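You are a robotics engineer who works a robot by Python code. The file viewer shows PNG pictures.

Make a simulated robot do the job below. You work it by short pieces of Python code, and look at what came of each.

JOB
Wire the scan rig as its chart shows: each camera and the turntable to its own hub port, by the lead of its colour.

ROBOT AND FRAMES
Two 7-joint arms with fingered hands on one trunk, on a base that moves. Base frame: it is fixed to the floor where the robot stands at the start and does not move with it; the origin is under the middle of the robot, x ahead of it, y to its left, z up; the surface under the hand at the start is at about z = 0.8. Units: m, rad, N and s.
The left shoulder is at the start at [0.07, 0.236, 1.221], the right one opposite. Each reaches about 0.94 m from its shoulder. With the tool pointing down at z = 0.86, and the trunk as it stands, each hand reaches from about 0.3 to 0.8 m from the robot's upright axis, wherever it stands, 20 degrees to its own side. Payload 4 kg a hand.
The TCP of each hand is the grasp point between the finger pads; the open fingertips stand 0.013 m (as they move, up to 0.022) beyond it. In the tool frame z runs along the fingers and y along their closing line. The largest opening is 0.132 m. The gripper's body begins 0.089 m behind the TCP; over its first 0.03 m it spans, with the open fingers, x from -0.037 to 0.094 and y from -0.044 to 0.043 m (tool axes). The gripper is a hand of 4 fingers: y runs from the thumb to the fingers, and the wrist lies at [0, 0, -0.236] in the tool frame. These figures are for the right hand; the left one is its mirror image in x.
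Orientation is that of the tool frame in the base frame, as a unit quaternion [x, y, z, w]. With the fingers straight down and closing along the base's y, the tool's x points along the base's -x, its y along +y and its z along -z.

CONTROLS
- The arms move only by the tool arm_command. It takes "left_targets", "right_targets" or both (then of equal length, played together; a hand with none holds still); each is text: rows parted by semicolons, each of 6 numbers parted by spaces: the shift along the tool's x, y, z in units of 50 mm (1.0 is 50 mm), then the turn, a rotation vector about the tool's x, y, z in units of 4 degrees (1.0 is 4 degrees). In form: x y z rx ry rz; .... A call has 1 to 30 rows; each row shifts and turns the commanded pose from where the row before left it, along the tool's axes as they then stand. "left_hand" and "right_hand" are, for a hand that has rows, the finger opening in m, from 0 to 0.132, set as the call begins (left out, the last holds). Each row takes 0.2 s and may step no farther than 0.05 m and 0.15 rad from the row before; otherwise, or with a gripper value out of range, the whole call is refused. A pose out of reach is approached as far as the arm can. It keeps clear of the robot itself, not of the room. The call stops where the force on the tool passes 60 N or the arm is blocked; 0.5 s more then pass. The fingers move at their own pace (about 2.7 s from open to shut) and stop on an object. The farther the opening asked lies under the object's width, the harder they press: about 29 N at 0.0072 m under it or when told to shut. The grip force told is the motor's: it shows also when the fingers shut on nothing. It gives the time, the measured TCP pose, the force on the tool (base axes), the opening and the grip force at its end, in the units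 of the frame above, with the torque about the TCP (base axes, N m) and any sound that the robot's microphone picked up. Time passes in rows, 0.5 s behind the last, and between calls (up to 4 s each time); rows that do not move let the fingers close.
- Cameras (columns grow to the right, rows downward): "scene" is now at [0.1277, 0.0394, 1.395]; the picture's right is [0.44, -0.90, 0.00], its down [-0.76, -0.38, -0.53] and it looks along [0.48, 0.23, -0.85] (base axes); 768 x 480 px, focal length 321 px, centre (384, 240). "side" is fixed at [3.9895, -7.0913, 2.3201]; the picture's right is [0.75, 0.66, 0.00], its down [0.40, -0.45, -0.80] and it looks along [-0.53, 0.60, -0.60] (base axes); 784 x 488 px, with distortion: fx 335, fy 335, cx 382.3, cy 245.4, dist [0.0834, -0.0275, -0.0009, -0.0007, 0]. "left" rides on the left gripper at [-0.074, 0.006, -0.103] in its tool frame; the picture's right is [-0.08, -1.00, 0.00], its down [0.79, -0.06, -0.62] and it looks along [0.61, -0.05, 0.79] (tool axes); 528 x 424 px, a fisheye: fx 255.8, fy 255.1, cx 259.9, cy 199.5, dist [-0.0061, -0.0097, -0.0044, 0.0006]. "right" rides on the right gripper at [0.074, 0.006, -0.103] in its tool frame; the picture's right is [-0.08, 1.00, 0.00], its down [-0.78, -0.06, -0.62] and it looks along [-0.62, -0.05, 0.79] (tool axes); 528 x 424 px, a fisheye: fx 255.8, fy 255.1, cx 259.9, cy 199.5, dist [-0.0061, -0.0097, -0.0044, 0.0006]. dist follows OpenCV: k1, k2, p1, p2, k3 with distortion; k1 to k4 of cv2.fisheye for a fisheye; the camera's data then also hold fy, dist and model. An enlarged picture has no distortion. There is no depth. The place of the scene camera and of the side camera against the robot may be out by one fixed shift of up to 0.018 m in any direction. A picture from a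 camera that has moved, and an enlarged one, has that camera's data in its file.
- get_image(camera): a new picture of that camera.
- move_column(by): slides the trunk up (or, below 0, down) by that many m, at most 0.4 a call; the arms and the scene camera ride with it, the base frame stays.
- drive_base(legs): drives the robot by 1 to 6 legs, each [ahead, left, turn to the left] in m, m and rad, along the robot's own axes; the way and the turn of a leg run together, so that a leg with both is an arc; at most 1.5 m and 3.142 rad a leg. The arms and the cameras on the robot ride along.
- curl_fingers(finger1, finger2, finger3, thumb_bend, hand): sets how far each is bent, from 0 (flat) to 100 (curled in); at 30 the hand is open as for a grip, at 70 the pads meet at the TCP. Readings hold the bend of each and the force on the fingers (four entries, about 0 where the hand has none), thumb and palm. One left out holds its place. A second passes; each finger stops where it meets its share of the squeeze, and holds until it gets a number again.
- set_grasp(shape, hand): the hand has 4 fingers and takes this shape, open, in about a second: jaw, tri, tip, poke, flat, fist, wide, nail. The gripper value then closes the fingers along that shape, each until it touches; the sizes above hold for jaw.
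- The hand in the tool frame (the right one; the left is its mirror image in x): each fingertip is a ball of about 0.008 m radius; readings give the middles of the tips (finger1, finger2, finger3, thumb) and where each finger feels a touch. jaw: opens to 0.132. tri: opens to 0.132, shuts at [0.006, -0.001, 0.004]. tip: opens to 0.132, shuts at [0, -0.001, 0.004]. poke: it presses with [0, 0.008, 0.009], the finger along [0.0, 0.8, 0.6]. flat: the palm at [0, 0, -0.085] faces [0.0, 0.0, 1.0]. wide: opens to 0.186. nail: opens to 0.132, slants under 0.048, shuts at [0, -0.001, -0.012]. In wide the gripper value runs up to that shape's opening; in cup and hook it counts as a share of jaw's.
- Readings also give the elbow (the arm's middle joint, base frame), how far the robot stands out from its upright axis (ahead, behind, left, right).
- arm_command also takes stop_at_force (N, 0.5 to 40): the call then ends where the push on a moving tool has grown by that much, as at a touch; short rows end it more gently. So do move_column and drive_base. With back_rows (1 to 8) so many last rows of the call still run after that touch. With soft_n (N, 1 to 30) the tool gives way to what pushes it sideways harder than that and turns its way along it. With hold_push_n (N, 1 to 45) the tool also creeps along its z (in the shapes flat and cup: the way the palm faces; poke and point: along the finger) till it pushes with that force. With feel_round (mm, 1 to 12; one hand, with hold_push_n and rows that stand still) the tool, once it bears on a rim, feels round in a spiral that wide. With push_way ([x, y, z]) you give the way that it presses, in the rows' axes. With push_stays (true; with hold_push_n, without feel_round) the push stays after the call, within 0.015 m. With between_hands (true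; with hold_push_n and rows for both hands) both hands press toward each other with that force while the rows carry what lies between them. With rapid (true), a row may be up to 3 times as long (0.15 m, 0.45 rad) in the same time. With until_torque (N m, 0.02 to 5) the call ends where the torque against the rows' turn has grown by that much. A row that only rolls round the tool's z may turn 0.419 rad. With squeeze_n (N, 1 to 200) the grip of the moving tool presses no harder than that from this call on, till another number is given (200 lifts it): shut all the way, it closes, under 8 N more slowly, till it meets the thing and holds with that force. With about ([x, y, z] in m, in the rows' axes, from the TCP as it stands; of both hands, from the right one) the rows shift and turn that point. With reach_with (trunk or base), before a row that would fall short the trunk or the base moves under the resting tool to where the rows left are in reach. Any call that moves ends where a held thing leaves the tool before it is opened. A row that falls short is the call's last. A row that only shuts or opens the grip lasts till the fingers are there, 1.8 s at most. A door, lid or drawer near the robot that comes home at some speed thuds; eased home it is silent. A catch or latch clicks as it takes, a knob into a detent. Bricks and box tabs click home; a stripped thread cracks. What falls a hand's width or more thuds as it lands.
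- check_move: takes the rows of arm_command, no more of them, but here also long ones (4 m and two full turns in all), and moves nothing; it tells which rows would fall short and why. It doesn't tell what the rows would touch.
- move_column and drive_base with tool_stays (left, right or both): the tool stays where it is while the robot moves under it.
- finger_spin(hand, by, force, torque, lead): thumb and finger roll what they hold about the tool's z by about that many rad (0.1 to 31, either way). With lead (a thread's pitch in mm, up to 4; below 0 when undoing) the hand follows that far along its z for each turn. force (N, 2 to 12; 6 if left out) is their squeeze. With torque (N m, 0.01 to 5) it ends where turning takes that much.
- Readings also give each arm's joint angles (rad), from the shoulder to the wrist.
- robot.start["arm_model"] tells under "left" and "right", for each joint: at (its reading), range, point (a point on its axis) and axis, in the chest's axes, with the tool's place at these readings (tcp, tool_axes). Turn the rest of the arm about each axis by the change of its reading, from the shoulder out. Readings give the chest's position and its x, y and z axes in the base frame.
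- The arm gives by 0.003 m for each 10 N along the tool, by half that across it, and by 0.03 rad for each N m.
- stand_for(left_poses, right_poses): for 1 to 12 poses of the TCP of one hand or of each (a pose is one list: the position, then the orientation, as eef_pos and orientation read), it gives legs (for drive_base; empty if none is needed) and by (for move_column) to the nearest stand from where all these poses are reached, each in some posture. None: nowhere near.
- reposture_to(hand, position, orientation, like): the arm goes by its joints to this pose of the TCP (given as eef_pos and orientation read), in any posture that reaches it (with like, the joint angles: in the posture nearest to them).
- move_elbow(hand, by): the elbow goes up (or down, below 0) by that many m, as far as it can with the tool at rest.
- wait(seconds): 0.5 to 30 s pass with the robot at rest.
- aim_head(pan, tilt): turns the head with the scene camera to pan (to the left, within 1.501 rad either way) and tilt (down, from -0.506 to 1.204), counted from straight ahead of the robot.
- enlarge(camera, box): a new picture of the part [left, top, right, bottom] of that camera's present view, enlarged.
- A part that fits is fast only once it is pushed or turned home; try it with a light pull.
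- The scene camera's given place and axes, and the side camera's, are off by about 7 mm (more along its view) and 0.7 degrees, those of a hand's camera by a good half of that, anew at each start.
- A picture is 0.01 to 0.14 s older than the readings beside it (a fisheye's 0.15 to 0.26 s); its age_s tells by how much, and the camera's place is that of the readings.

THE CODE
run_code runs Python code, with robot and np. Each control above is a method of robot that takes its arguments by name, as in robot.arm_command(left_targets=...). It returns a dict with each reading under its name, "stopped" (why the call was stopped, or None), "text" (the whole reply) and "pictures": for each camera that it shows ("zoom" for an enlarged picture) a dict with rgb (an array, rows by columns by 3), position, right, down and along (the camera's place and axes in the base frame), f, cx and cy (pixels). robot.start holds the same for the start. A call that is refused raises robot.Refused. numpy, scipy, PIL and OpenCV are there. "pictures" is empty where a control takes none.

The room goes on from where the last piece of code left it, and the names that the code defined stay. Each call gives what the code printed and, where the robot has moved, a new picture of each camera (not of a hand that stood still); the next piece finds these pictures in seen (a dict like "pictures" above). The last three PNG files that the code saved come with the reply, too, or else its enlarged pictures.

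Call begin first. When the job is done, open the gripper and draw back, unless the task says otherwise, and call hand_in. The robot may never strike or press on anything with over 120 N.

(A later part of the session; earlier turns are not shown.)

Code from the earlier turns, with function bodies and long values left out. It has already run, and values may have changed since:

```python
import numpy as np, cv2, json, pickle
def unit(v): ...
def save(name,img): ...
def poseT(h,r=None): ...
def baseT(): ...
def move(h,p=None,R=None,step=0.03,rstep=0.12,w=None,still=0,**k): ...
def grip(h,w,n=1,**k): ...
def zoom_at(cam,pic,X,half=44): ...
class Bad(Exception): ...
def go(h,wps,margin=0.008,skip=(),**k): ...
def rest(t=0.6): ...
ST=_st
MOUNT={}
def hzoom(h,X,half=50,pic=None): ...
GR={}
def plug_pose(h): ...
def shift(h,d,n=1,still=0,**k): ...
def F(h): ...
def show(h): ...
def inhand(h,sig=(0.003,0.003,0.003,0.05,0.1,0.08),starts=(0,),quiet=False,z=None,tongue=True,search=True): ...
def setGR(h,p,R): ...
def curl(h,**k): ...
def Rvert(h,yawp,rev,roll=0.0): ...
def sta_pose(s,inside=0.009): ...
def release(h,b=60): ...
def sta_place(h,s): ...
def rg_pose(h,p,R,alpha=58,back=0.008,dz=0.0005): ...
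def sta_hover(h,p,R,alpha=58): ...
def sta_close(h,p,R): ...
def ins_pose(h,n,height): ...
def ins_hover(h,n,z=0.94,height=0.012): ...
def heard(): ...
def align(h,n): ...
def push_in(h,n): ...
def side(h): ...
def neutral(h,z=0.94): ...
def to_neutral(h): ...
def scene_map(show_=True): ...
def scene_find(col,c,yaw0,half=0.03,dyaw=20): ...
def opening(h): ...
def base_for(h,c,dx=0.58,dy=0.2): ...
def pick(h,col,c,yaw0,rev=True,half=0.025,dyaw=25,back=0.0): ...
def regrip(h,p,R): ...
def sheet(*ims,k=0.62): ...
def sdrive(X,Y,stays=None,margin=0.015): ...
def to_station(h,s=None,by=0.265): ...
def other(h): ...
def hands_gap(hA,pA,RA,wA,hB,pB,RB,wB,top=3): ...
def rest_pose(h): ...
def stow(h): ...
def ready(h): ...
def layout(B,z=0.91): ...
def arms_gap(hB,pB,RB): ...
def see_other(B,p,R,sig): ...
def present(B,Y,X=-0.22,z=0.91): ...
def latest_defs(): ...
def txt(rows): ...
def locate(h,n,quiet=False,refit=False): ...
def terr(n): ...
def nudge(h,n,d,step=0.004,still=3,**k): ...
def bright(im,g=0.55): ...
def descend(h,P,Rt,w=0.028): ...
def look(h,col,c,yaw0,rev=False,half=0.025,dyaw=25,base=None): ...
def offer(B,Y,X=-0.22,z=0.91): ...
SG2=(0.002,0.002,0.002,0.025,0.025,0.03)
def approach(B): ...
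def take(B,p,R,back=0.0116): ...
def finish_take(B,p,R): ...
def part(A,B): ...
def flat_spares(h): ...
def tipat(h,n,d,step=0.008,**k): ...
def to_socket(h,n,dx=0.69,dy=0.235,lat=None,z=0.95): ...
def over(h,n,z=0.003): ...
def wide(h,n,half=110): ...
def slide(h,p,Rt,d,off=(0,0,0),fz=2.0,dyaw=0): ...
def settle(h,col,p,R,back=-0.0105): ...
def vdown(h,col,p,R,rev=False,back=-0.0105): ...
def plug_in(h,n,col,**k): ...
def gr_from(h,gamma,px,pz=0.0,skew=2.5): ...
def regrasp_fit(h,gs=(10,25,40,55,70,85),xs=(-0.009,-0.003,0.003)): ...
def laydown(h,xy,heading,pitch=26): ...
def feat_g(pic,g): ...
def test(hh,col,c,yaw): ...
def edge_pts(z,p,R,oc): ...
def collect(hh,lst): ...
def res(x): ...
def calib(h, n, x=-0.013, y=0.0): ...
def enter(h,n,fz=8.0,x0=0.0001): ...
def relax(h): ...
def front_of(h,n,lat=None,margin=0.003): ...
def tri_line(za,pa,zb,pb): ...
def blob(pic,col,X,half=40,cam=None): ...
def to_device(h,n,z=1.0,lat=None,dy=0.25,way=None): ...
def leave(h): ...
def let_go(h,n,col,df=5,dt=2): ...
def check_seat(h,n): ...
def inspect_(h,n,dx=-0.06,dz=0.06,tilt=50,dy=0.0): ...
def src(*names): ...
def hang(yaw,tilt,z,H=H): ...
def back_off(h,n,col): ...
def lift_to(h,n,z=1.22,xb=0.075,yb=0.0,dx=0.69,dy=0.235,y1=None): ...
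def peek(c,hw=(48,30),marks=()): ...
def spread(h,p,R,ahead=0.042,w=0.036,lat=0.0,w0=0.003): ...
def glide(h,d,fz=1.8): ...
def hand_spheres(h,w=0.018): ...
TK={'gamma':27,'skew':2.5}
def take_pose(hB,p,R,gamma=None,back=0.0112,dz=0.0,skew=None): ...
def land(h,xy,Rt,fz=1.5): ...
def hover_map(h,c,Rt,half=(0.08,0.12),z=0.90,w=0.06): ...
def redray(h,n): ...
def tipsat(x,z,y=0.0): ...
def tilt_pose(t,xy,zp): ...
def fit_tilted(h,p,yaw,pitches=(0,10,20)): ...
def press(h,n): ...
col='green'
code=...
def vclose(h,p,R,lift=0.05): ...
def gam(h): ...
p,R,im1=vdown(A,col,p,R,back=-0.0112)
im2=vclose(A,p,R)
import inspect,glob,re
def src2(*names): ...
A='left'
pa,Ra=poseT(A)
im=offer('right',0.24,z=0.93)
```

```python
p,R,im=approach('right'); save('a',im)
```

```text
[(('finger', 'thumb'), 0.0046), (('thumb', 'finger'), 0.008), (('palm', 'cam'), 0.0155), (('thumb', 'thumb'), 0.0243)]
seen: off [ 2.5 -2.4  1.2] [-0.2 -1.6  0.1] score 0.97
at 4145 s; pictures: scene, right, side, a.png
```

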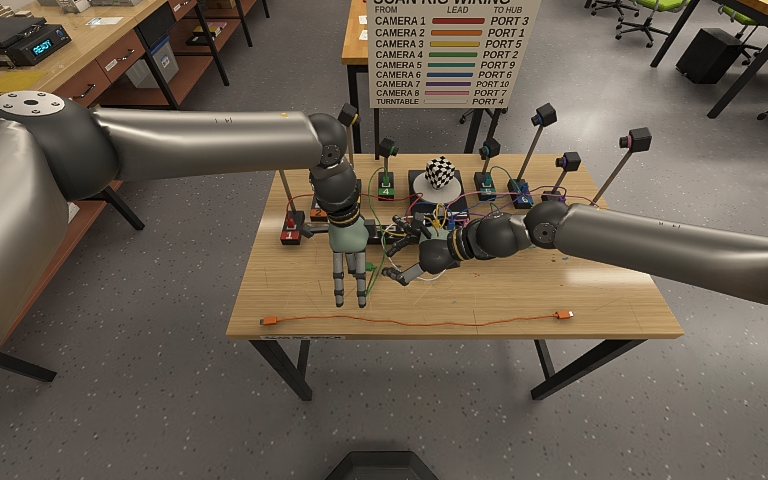

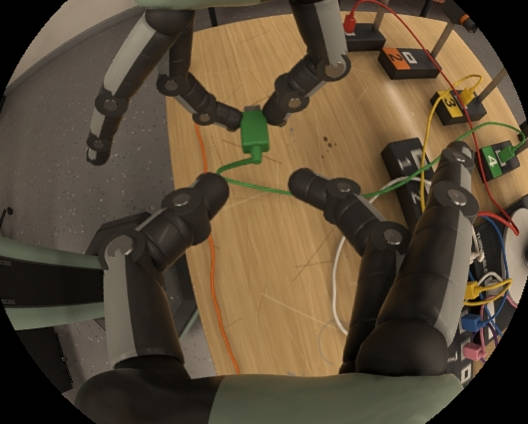

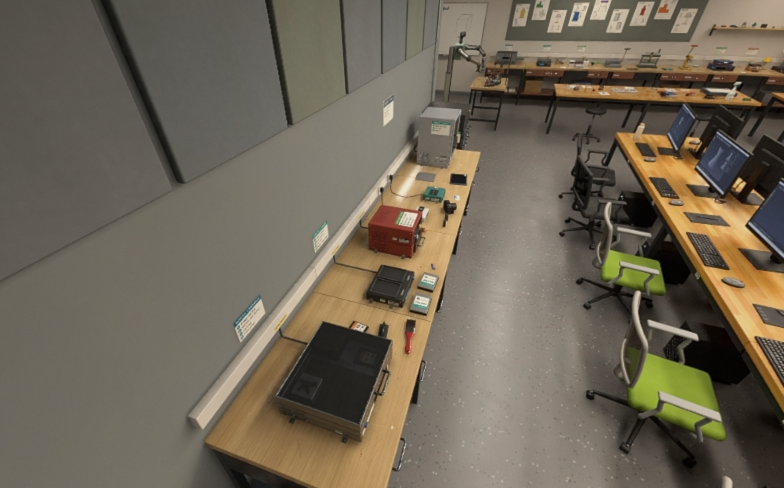

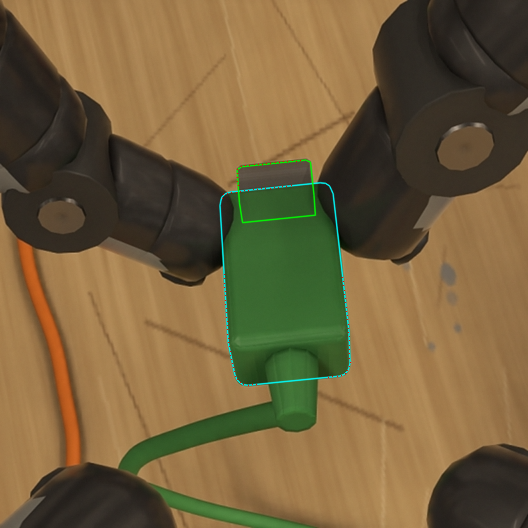

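```python
B='right'
P,Rt=take_pose(B,p,R,back=0.010); r=move(B,P-Rt[:,2]*0.018,Rt,step=0.008,still=2,stop_at_force=4); rest(0.5)
p,R,im=see_other(B,p,R,SG2); zl=hzoom('left',plug_pose('left')[0],90)
sheet(im,bright(zl['rgb'],0.7))
```

```text
seen: off [-0.4 -0.3 -0.2] [ 0.1 -0.3 -0. ] score 0.98
at 4147 s; pictures: scene, right, side, a.png
```

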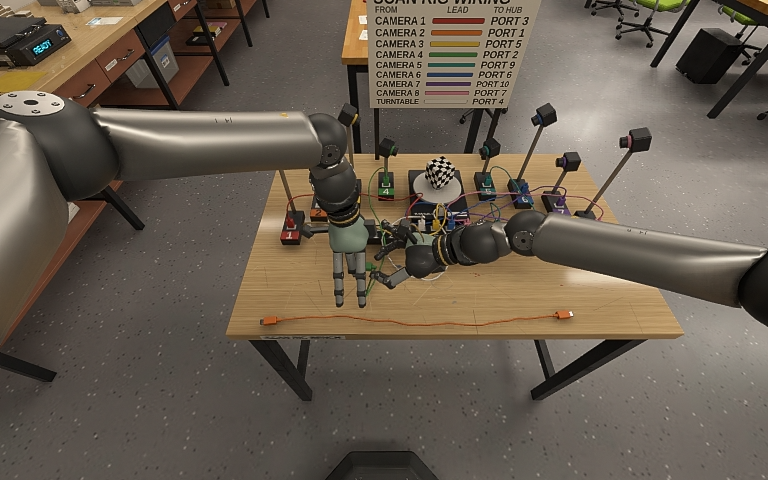

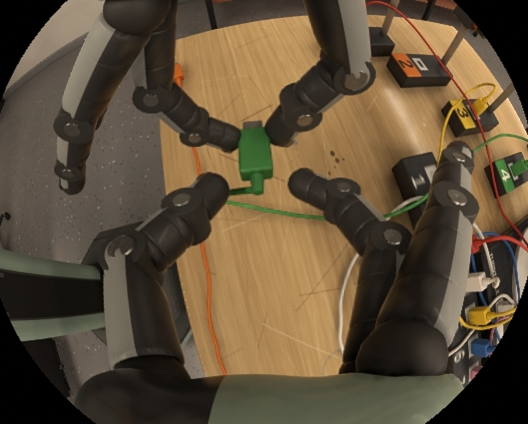

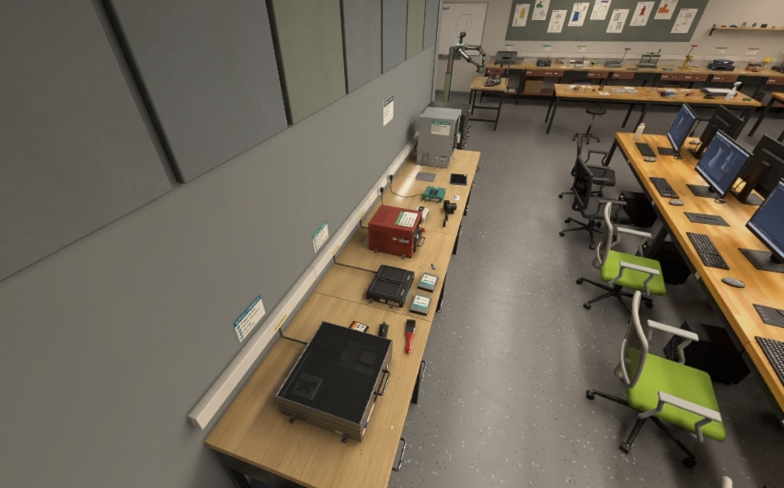

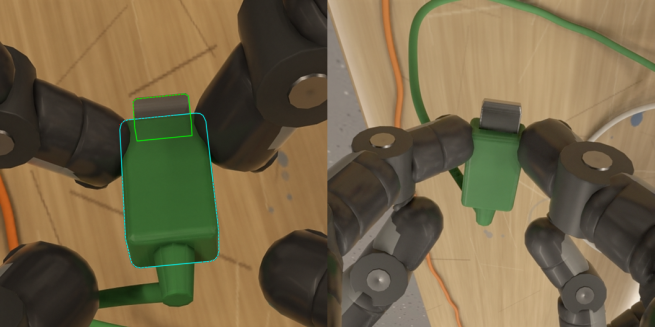

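```python
im=take('right',p,R,back=0.010)
if im is not None: save('a',im)
print(gam('right'),F('right').round(1))
```

```text
seen: off [ 0.7  0.1 -0.4] [ 0.  -0.1  0.1] score 0.97
seen: off [-1.1 -0.4  0.8] [0.  0.  0.1] score 0.97
seen: off [0.8 0.6 0. ] [-0.1  0.1 -0.1] score 0.98
seen: off [0.1 0.4 0.5] [-0.1 -0.1 -0. ] score 0.97
seen: off [ 0.4 -0.1 -0.2] [0.1 0.1 0. ] score 0.97
seen: off [-0.9 -0.3 -0.2] [ 0.1 -0.1  0. ] score 0.97
tips in plug [[-9.5, -23.7, 0.4], [-10.5, 22.3, -0.1]]
B [0.0, 4.1, 0.1, 0.1, 4.2, 0.0] A [0.0, 14.2, 0.0, 0.0, 14.4, 0.1] [0.1 0.2 0. ]
seen: off [-0.2  0.  -0.1] [-0.4  0.3 -0. ] score 0.96
B [0.0, 11.8, 0.0, 0.0, 11.8, 0.1] tips in plug [[-9.4, -13.6, 0.2], [-9.6, 16.5, 0.8]]
inhand: pinch in plug [-8.4 -1.  -0.5] gamma 26.2 change [-0.3 -0.4  0.3] [0.4 0.4 0. ] inl 1.00 score 0.98
ff [0.0, 21.9, 0.0, 0.0, 22.0, 0.0]
26.203549223025547 [ 0.   0.1 -0.2]
at 4175 s; pictures: scene, right, left, side, a.png
```

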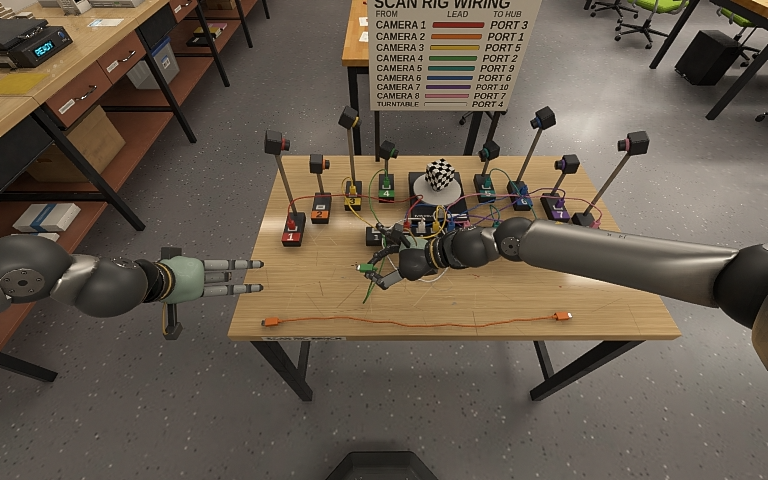

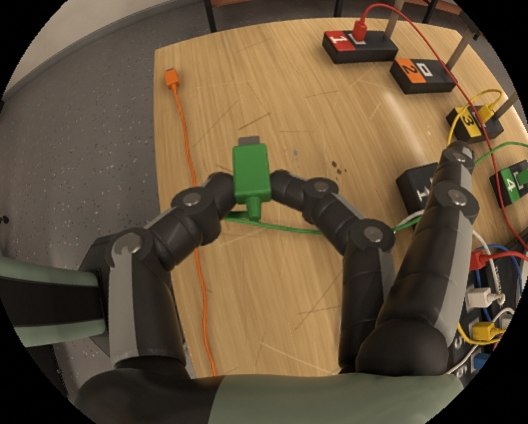

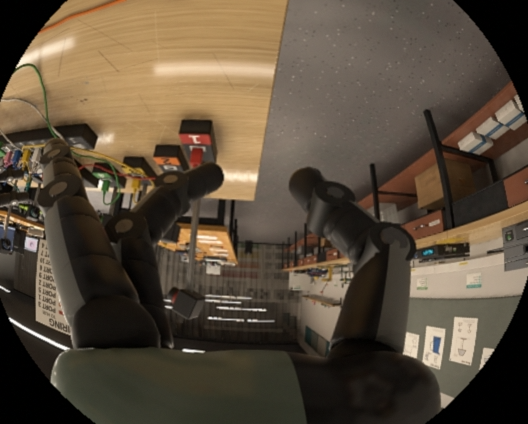

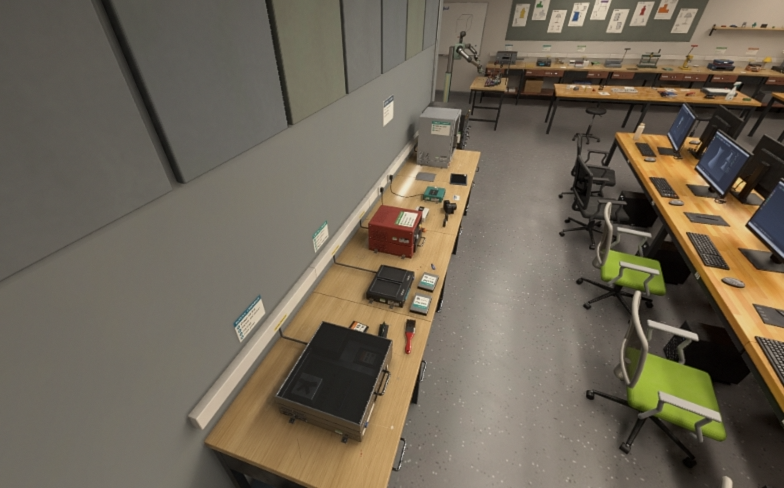

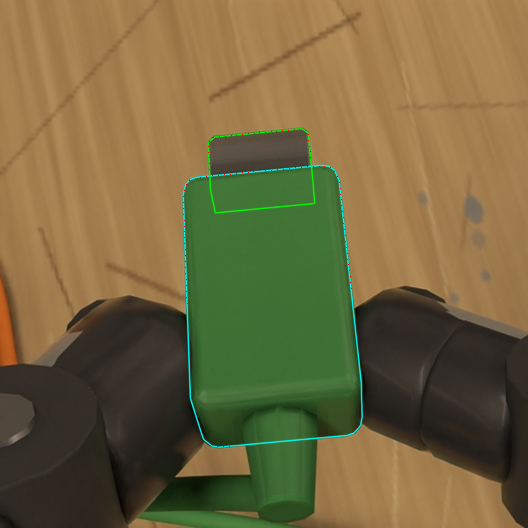

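```python
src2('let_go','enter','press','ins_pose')
h='right'; n='p2'; col='green'
P,Rt=lift_to(h,n,z=1.2,xb=0.06,yb=0.01); print(F(h).round(1), Rt.round(2))
z1=zoom_at('scene',np.r_[0.56,0.22,0.83],70) if False else None
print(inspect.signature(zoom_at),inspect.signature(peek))
```

```text
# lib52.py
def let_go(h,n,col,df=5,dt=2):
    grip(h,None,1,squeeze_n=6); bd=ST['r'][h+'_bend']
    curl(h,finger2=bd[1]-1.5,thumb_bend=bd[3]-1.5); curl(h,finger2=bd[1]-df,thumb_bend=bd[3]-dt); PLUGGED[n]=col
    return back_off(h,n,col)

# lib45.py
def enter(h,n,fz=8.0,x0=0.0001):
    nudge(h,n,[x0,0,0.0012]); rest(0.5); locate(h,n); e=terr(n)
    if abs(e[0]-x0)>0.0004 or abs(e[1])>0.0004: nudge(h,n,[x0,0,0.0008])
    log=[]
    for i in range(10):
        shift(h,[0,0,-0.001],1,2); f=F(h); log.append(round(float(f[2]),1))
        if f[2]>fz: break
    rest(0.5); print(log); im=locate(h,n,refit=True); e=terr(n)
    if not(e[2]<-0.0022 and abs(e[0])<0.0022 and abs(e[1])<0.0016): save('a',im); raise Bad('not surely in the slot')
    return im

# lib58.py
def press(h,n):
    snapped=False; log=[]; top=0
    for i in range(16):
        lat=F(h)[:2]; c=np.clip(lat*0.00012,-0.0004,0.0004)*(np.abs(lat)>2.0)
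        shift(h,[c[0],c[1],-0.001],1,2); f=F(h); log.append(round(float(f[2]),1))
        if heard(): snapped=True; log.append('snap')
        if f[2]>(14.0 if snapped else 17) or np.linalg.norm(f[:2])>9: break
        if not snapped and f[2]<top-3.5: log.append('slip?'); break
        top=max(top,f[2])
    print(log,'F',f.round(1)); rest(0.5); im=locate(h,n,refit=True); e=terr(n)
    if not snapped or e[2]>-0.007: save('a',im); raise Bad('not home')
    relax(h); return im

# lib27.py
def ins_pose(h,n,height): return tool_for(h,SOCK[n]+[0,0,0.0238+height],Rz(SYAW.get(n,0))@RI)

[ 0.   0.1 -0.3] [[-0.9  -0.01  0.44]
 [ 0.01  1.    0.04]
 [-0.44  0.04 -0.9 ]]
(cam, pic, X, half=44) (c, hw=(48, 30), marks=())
at 4202 s; pictures: scene, right, left, side
```

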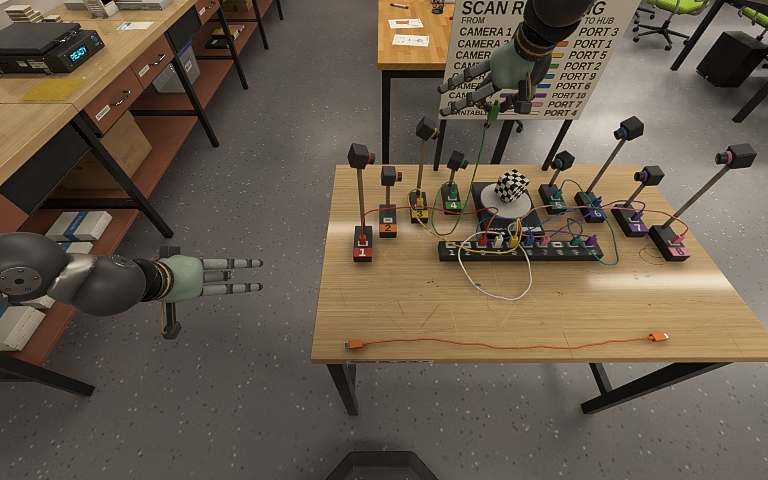

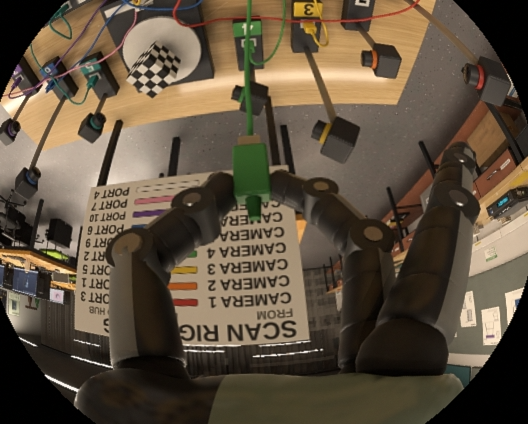

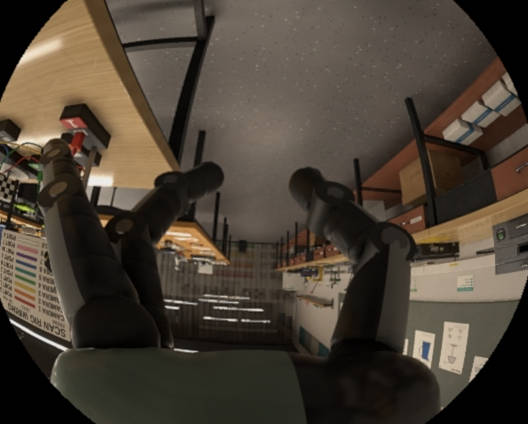

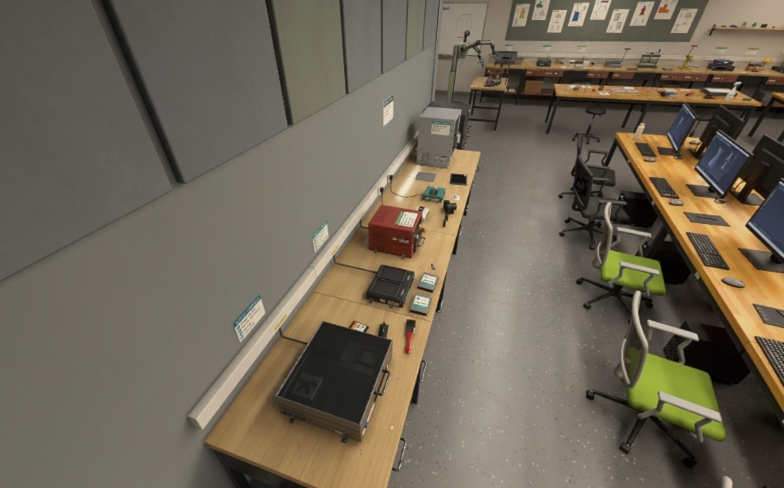

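```python
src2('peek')
im=peek(np.r_[0.56,0.2,0.85],(66,44)); 
if im is not None: save('a',im)
```

```text
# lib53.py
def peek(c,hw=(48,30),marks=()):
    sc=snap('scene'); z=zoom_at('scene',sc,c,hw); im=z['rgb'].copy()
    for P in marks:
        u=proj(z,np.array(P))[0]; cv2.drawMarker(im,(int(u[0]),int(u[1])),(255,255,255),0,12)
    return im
at 4202 s; pictures: a.png
```

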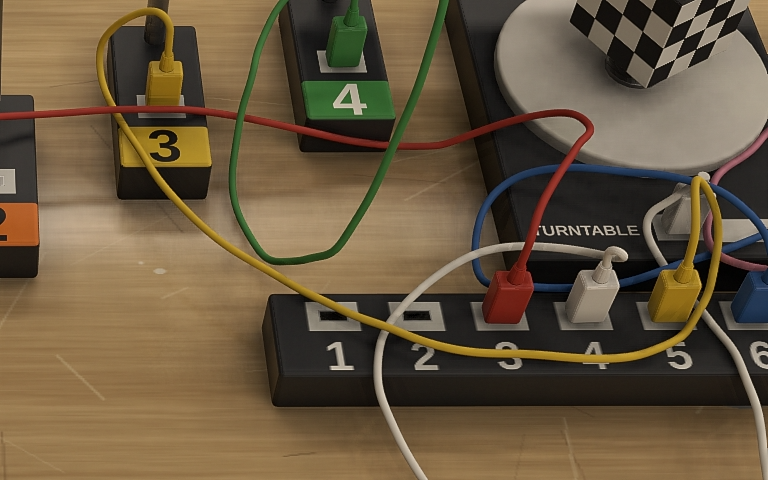

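```python
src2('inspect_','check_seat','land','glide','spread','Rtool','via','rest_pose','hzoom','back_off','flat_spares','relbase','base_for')
print(baseT() if 'baseT' in dir() else None)
```

```text
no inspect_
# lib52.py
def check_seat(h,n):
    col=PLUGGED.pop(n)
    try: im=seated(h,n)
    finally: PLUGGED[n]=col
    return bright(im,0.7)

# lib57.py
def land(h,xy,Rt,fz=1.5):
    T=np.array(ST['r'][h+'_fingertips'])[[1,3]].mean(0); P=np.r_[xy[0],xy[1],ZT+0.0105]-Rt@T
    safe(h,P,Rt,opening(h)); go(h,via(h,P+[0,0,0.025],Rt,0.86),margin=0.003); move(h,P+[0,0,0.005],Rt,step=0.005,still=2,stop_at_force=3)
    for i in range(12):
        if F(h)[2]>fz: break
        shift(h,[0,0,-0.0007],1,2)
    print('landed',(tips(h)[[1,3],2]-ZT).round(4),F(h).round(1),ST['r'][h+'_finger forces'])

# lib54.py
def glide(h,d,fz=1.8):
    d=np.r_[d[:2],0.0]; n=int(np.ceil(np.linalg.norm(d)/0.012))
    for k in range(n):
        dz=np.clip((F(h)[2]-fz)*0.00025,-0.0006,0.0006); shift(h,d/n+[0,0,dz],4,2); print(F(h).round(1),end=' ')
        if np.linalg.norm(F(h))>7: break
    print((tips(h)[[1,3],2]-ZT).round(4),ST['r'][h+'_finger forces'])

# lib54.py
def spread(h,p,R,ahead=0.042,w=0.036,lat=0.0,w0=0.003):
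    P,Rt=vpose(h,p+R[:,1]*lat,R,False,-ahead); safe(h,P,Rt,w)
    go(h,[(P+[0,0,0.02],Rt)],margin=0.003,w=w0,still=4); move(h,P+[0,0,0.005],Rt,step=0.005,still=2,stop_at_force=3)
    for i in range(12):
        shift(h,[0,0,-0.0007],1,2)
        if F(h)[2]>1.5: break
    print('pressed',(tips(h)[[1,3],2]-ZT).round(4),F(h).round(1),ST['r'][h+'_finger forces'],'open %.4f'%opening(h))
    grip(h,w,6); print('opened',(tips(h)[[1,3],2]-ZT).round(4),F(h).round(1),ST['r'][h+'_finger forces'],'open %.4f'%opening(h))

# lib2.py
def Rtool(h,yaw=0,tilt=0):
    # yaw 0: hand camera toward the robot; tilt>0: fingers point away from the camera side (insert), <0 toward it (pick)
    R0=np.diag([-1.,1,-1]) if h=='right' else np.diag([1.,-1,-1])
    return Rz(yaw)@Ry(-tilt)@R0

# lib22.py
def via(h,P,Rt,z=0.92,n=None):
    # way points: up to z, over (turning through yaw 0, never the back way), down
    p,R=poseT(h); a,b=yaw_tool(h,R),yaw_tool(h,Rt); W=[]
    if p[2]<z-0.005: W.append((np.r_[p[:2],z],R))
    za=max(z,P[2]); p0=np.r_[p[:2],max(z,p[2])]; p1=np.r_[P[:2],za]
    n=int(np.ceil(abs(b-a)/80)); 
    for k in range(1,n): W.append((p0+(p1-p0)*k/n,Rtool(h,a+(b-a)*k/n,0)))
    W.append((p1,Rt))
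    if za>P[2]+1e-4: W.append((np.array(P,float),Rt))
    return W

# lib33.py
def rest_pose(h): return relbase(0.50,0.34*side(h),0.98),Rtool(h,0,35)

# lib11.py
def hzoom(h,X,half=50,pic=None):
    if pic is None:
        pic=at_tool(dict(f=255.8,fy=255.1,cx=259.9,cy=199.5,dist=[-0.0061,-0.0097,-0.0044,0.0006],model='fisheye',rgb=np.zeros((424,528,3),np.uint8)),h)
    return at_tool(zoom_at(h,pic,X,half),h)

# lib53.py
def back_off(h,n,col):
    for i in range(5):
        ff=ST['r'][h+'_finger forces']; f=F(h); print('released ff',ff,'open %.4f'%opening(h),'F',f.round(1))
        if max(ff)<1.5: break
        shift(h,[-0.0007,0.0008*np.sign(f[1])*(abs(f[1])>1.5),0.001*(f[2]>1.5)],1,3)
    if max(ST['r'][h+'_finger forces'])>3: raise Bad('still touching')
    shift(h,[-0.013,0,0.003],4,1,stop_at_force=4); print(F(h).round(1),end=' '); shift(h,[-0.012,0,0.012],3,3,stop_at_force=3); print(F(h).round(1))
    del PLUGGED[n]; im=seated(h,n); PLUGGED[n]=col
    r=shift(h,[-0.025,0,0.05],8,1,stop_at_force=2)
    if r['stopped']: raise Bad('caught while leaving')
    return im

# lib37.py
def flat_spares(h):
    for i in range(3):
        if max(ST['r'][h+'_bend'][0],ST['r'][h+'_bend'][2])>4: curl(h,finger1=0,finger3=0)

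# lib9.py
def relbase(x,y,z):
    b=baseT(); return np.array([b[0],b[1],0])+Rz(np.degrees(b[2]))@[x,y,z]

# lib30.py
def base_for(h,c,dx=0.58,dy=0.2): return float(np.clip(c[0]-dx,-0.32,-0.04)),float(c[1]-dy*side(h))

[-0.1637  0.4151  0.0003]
at 4202 s; pictures: none, as the robot has not moved
```

```python
P,Rt=ins_pose(h,n,0.0)
r=go(h,[(np.r_[P[0]+0.06,P[1]+0.012,1.06],Rt),(np.r_[P[0]+0.045,P[1]+0.012,0.985],Rt)],step=0.012,stop_at_force=2.0); rest(1.0); print(F(h).round(1))
im0=peek(np.r_[0.56,0.2,0.85],(66,44))
r=go(h,[(np.r_[P[0]-0.04,P[1]+0.015,0.94],Rt)],step=0.012,stop_at_force=2.0); rest(1.0); print(F(h).round(1))
im1=peek(np.r_[0.56,0.2,0.85],(66,44)); sheet(im0,im1,k=0.85)
```

```text
[0.2 0.1 0. ]
[ 0.  -0.2 -0.2]
at 4219 s; pictures: scene, right, side, a.png
```

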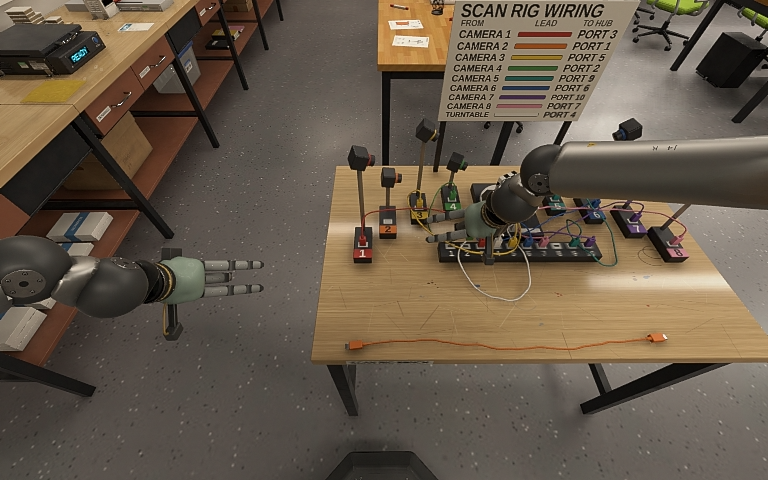

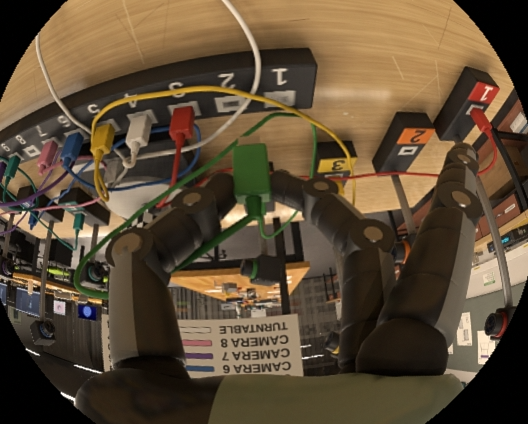

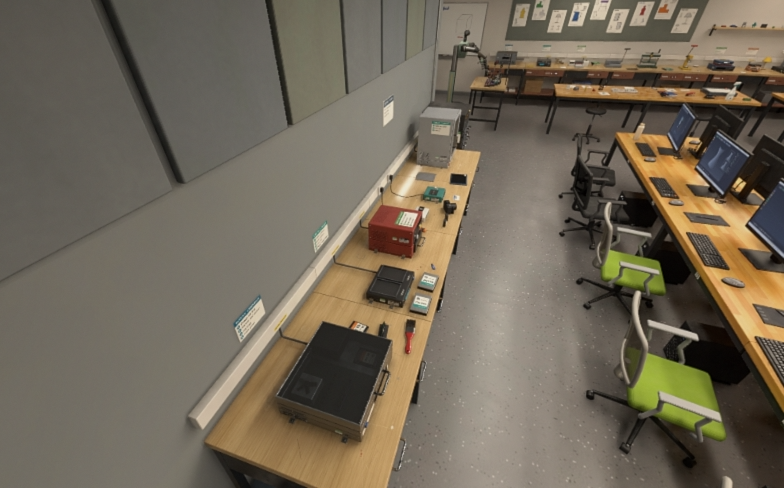

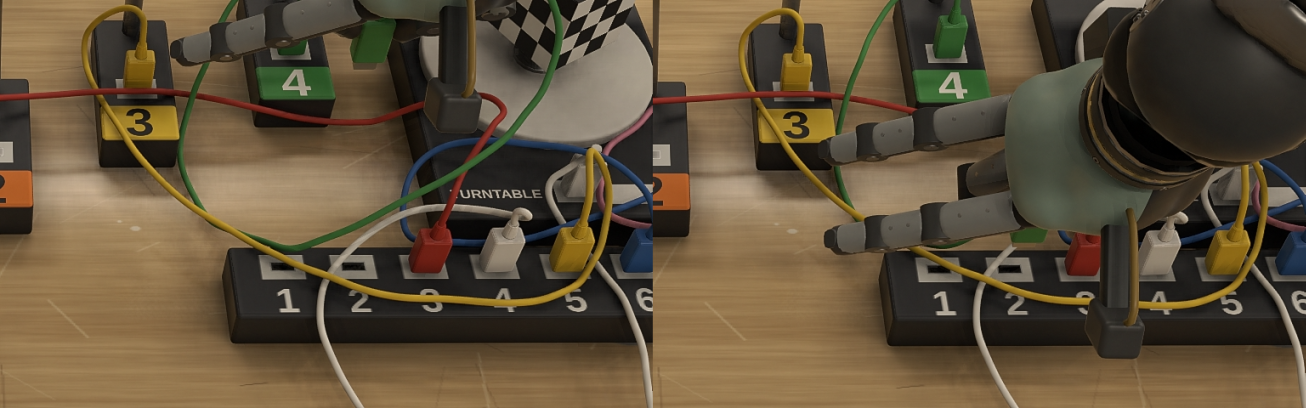

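```python
zz=robot.enlarge(camera='right',box=[40,40,340,300])['pictures']['zoom']['rgb']
im1=peek(np.r_[0.55,0.08,0.88],(80,54)); sheet(bright(zz,0.7),im1,k=1.0)
```

```text
Traceback (most recent call last):
  File "code310", line 2, in <module>
    im1=peek(np.r_[0.55,0.08,0.88],(80,54)); sheet(bright(zz,0.7),im1,k=1.0)
                                             ~~~~~^^^^^^^^^^^^^^^^^^^^^^^^^^
ValueError: all the input array dimensions except for the concatenation axis must match exactly, but along dimension 0, the array at index 0 has size 528 and the array at index 1 has size 480
at 4219 s; pictures: 4609_zoom.png, 4611_zoom.png
```

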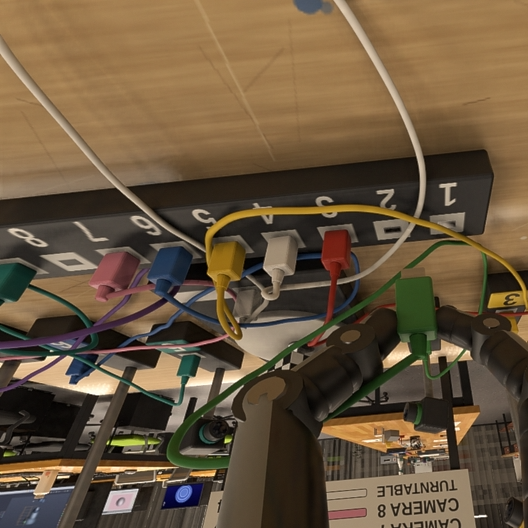

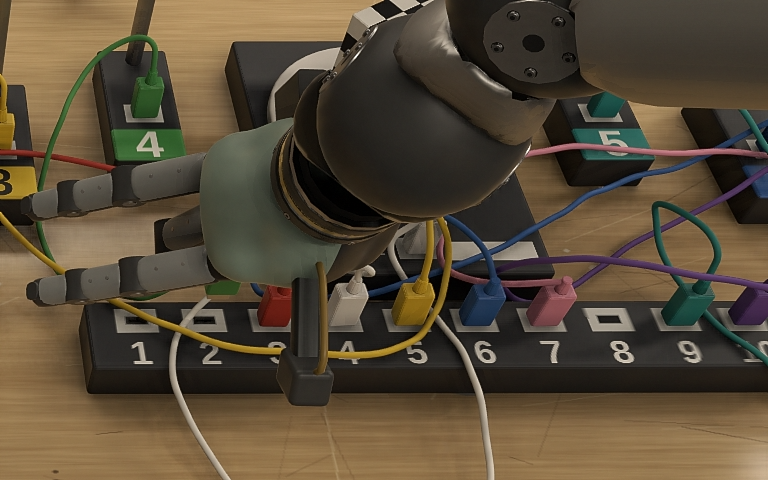

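```python
tipat(h,n,[-0.034,0.008,0.035],stop_at_force=2.5); tipat(h,n,[-0.033,0.005,0.014],stop_at_force=2.5); rest(0.5)
im=locate(h,n); sheet(im,wide(h,n))
```

```text
tip err [-33.4   4.5  14.7] turn [ 0.2  0.2 -0.1] plug inl 1.00 sock inl 0.81 F [0.  0.3 0.3]
at 4223 s; pictures: scene, right, side, a.png
```

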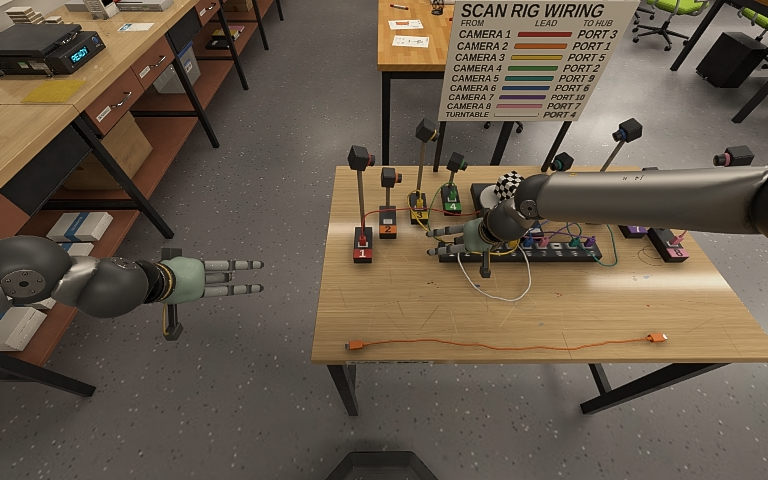

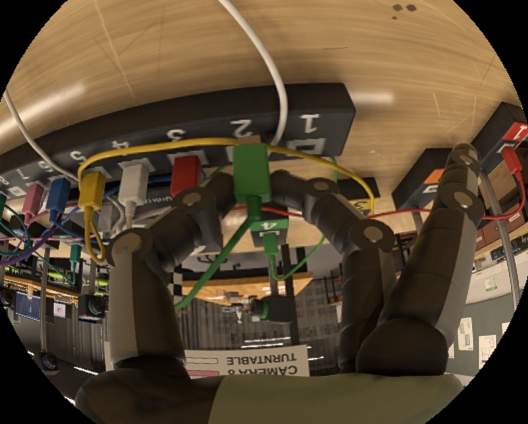

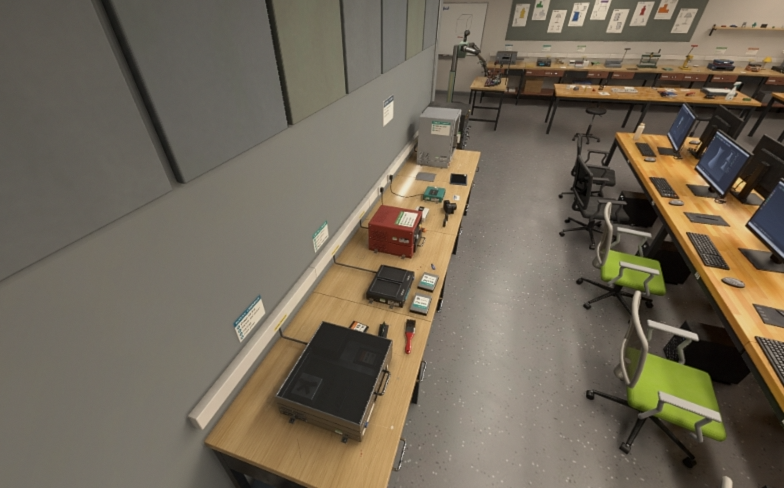

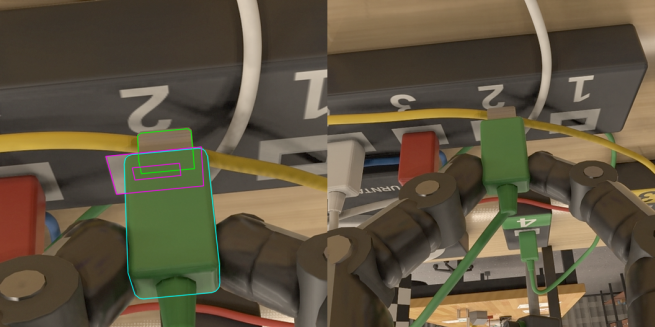

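```python
im=calib(h,n,x=-0.026,y=0.0); sheet(im,wide(h,n))
```

```text
> stopped in row 3 (right hand): the force on the tool changed by as much as was asked
touch [1.0, 1.5, 3.7] tip [-25.6   0.9   2.4] -> along ray 4.3 mm
tip err [-21.6   0.7   3.3] turn [ 0.2  0.2 -0.2] plug inl 0.70 sock inl 0.70 F [0.2 0.2 0.2]
at 4232 s; pictures: scene, right, side, a.png
```

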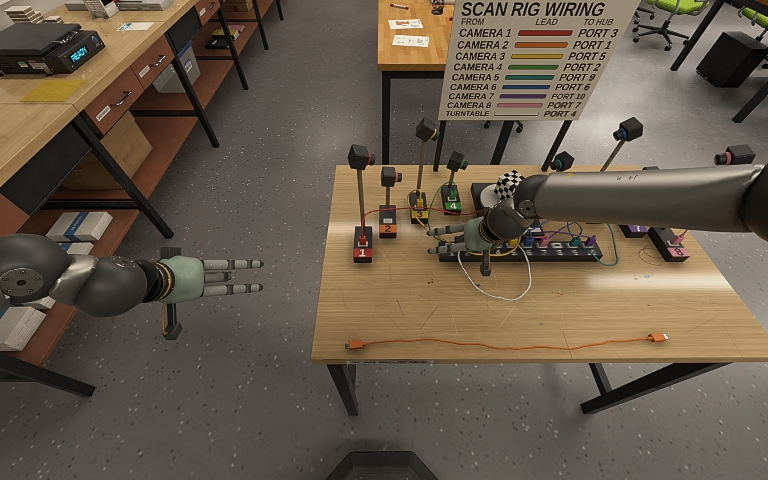

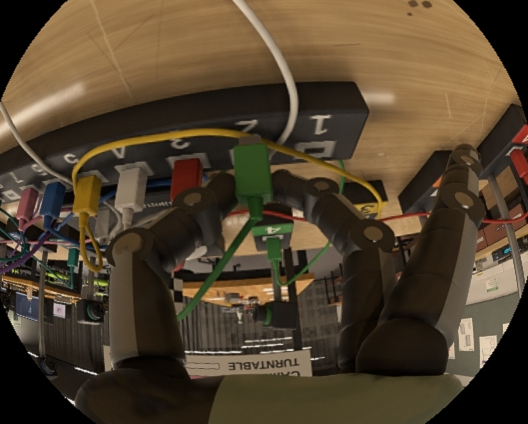

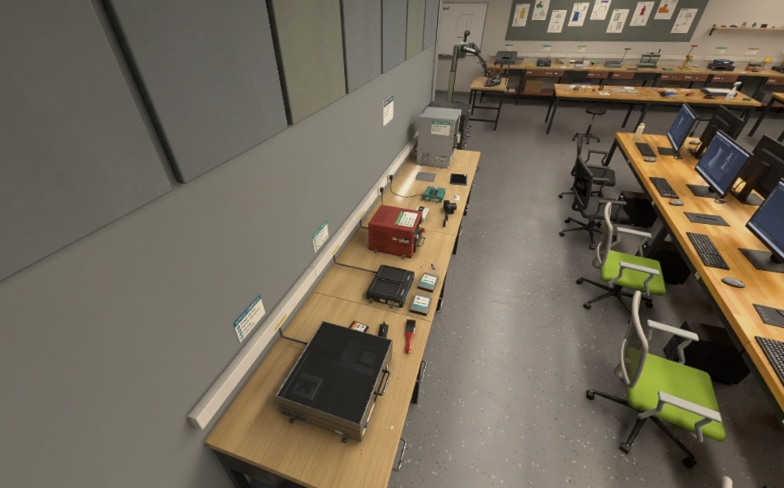

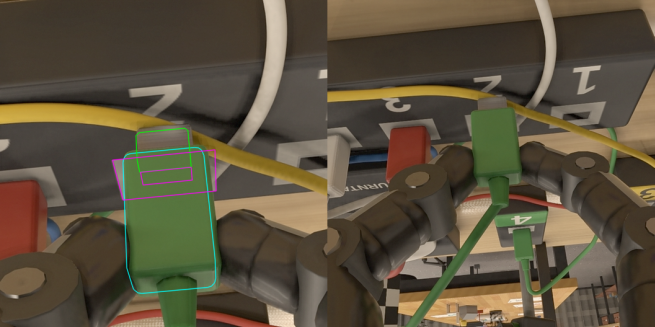

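```python
p,R=plug_pose(h); pc=poseT(h)[0]+poseT(h)[1]@MOUNT[h][0]; setGR(h,p-unit(p-pc)*ST['cal'],R)
shift(h,[0,0,0.004],2,2); rest(0.5); im0=locate(h,n)
nudge(h,n,[-0.010,0.0,0.010],stop_at_force=3); rest(0.5); im1=locate(h,n); sheet(im0,im1,wide(h,n),k=0.8)
```

```text
tip err [-24.9  -0.    9.1] turn [ 0.2  0.2 -0.2] plug inl 0.93 sock inl 0.69 F [ 0.5 -0.3  0.2]
tip err [-10.6   1.1  10.9] turn [ 0.2  0.2 -0.2] plug inl 0.94 sock inl 0.72 F [ 0.   0.5 -0.1]
at 4235 s; pictures: scene, right, side, a.png
```

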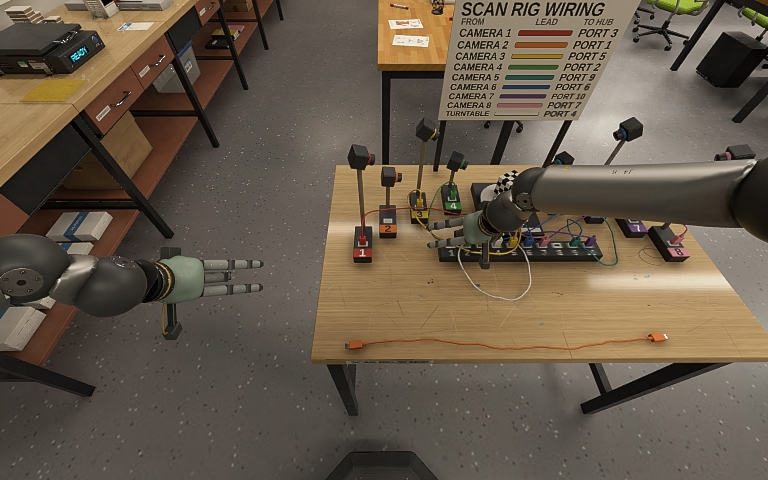

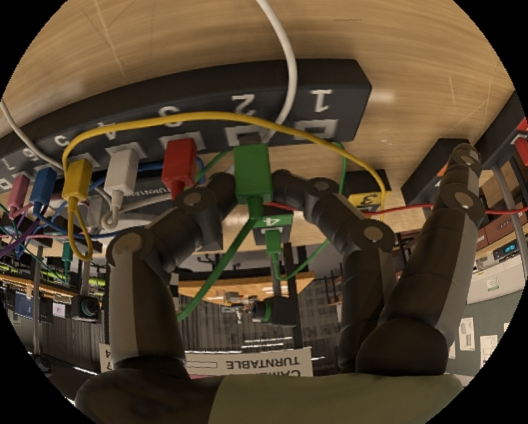

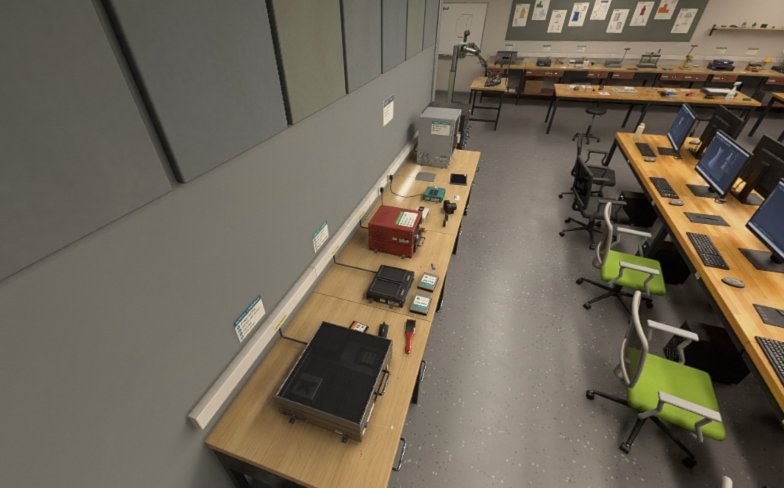

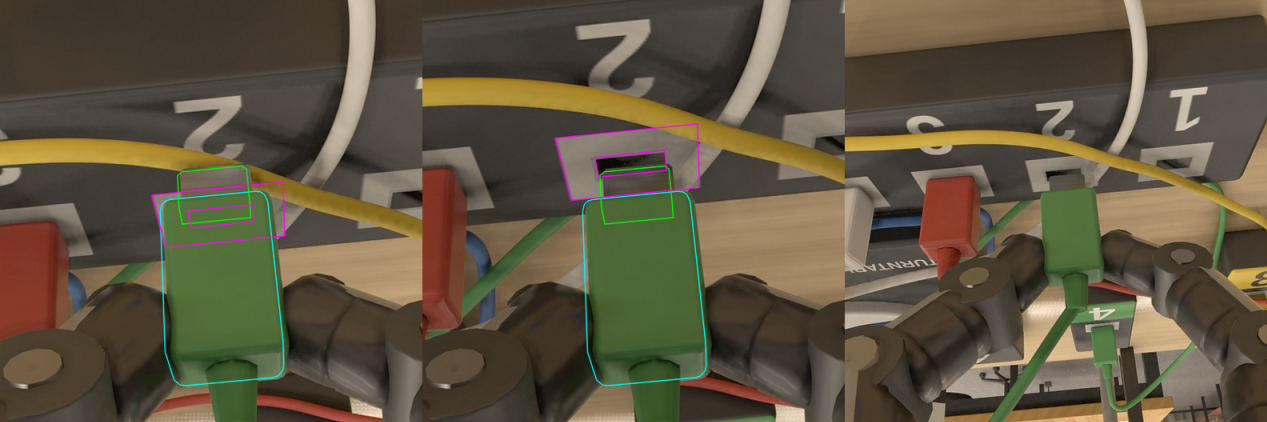

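```python
im0=calib(h,n,x=-0.009,y=-0.001); im1=over(h,n); sheet(im0,im1,wide(h,n),k=0.8)
```

```text
touch [0.0, 0.1, 0.1, 0.1, 1.8] tip [-8.8 -1.1 -0.4] -> along ray -0.3 mm
tip err [-9.  -1.   4.4] turn [ 0.2  0.1 -0.2] plug inl 0.92 sock inl 0.63 F [ 0.1 -0.2 -0.1]
tip err [-0.   0.9  5.8] turn [ 0.2  0.1 -0.2] plug inl 0.99 sock inl 0.80 F [ 0.   0.  -0.4]
tip err [0.3 0.2 2.9] turn [ 0.2  0.1 -0.2] plug inl 0.96 sock inl 0.73 F [-0.2 -0.2 -0.4]
at 4249 s; pictures: scene, right, side, a.png
```

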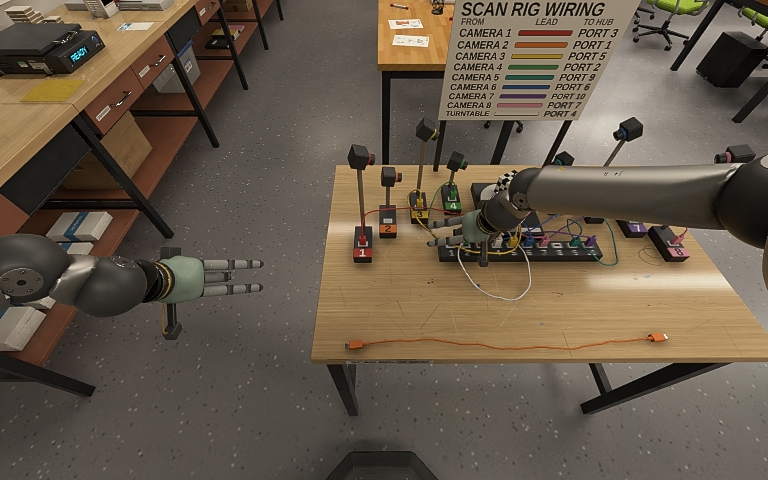

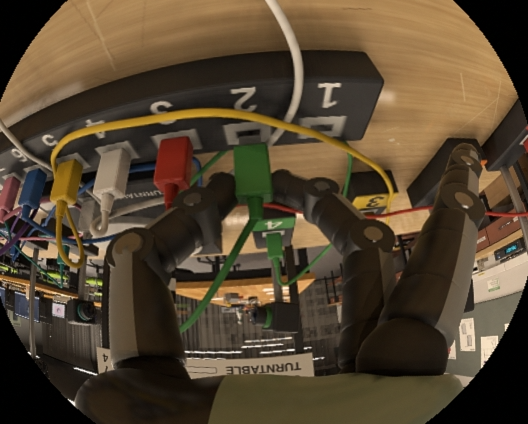

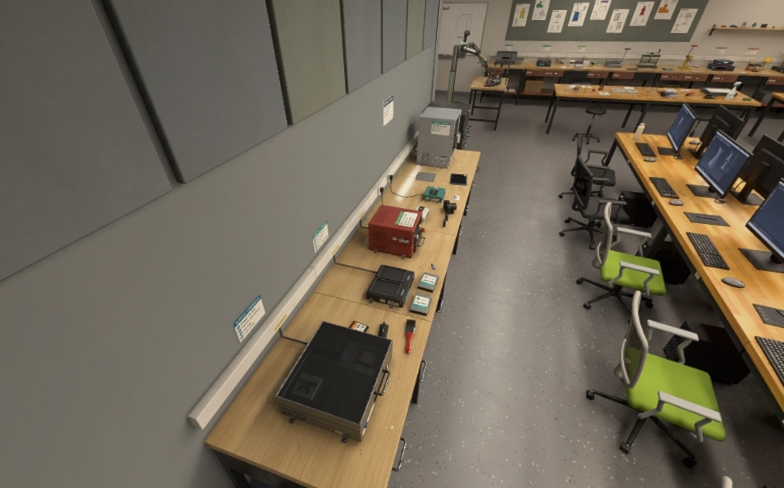

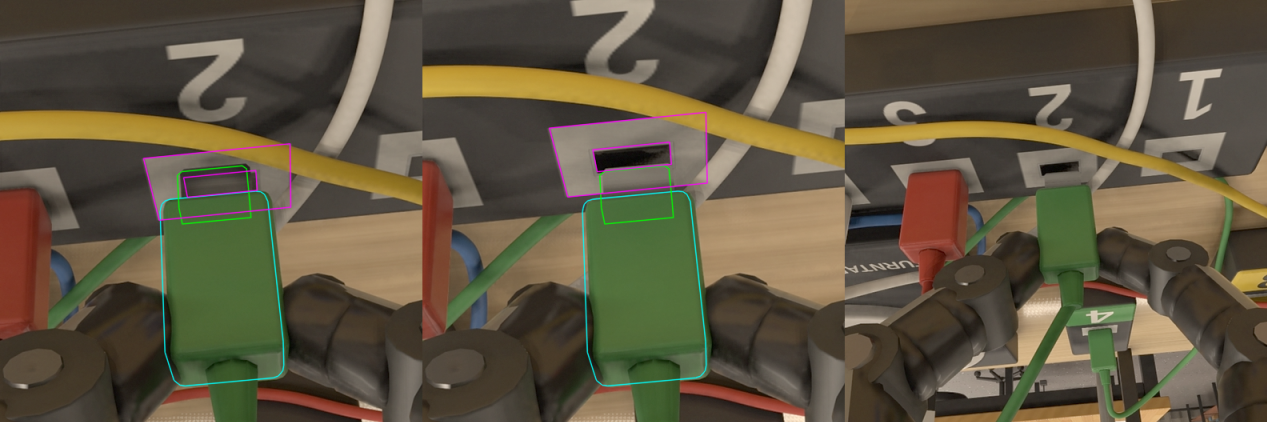

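```python
im0=enter(h,n); sheet(im0,wide(h,n,60))
```

```text
tip err [-0.6 -0.2  1. ] turn [ 0.2  0.1 -0.2] plug inl 0.93 sock inl 0.71 F [ 0.1 -0.1 -0.3]
[-0.5, 0.3, 2.0, 2.6, 3.9, 4.4, 5.3, 6.3, 7.2, 8.7]
tip err [ 0.   0.2 -4.1] turn [-0.1  3.5 -0.4] plug inl 0.99 sock inl 0.74 F [ 0.1 -0.3  8.1]
at 4259 s; pictures: scene, right, side, a.png
```

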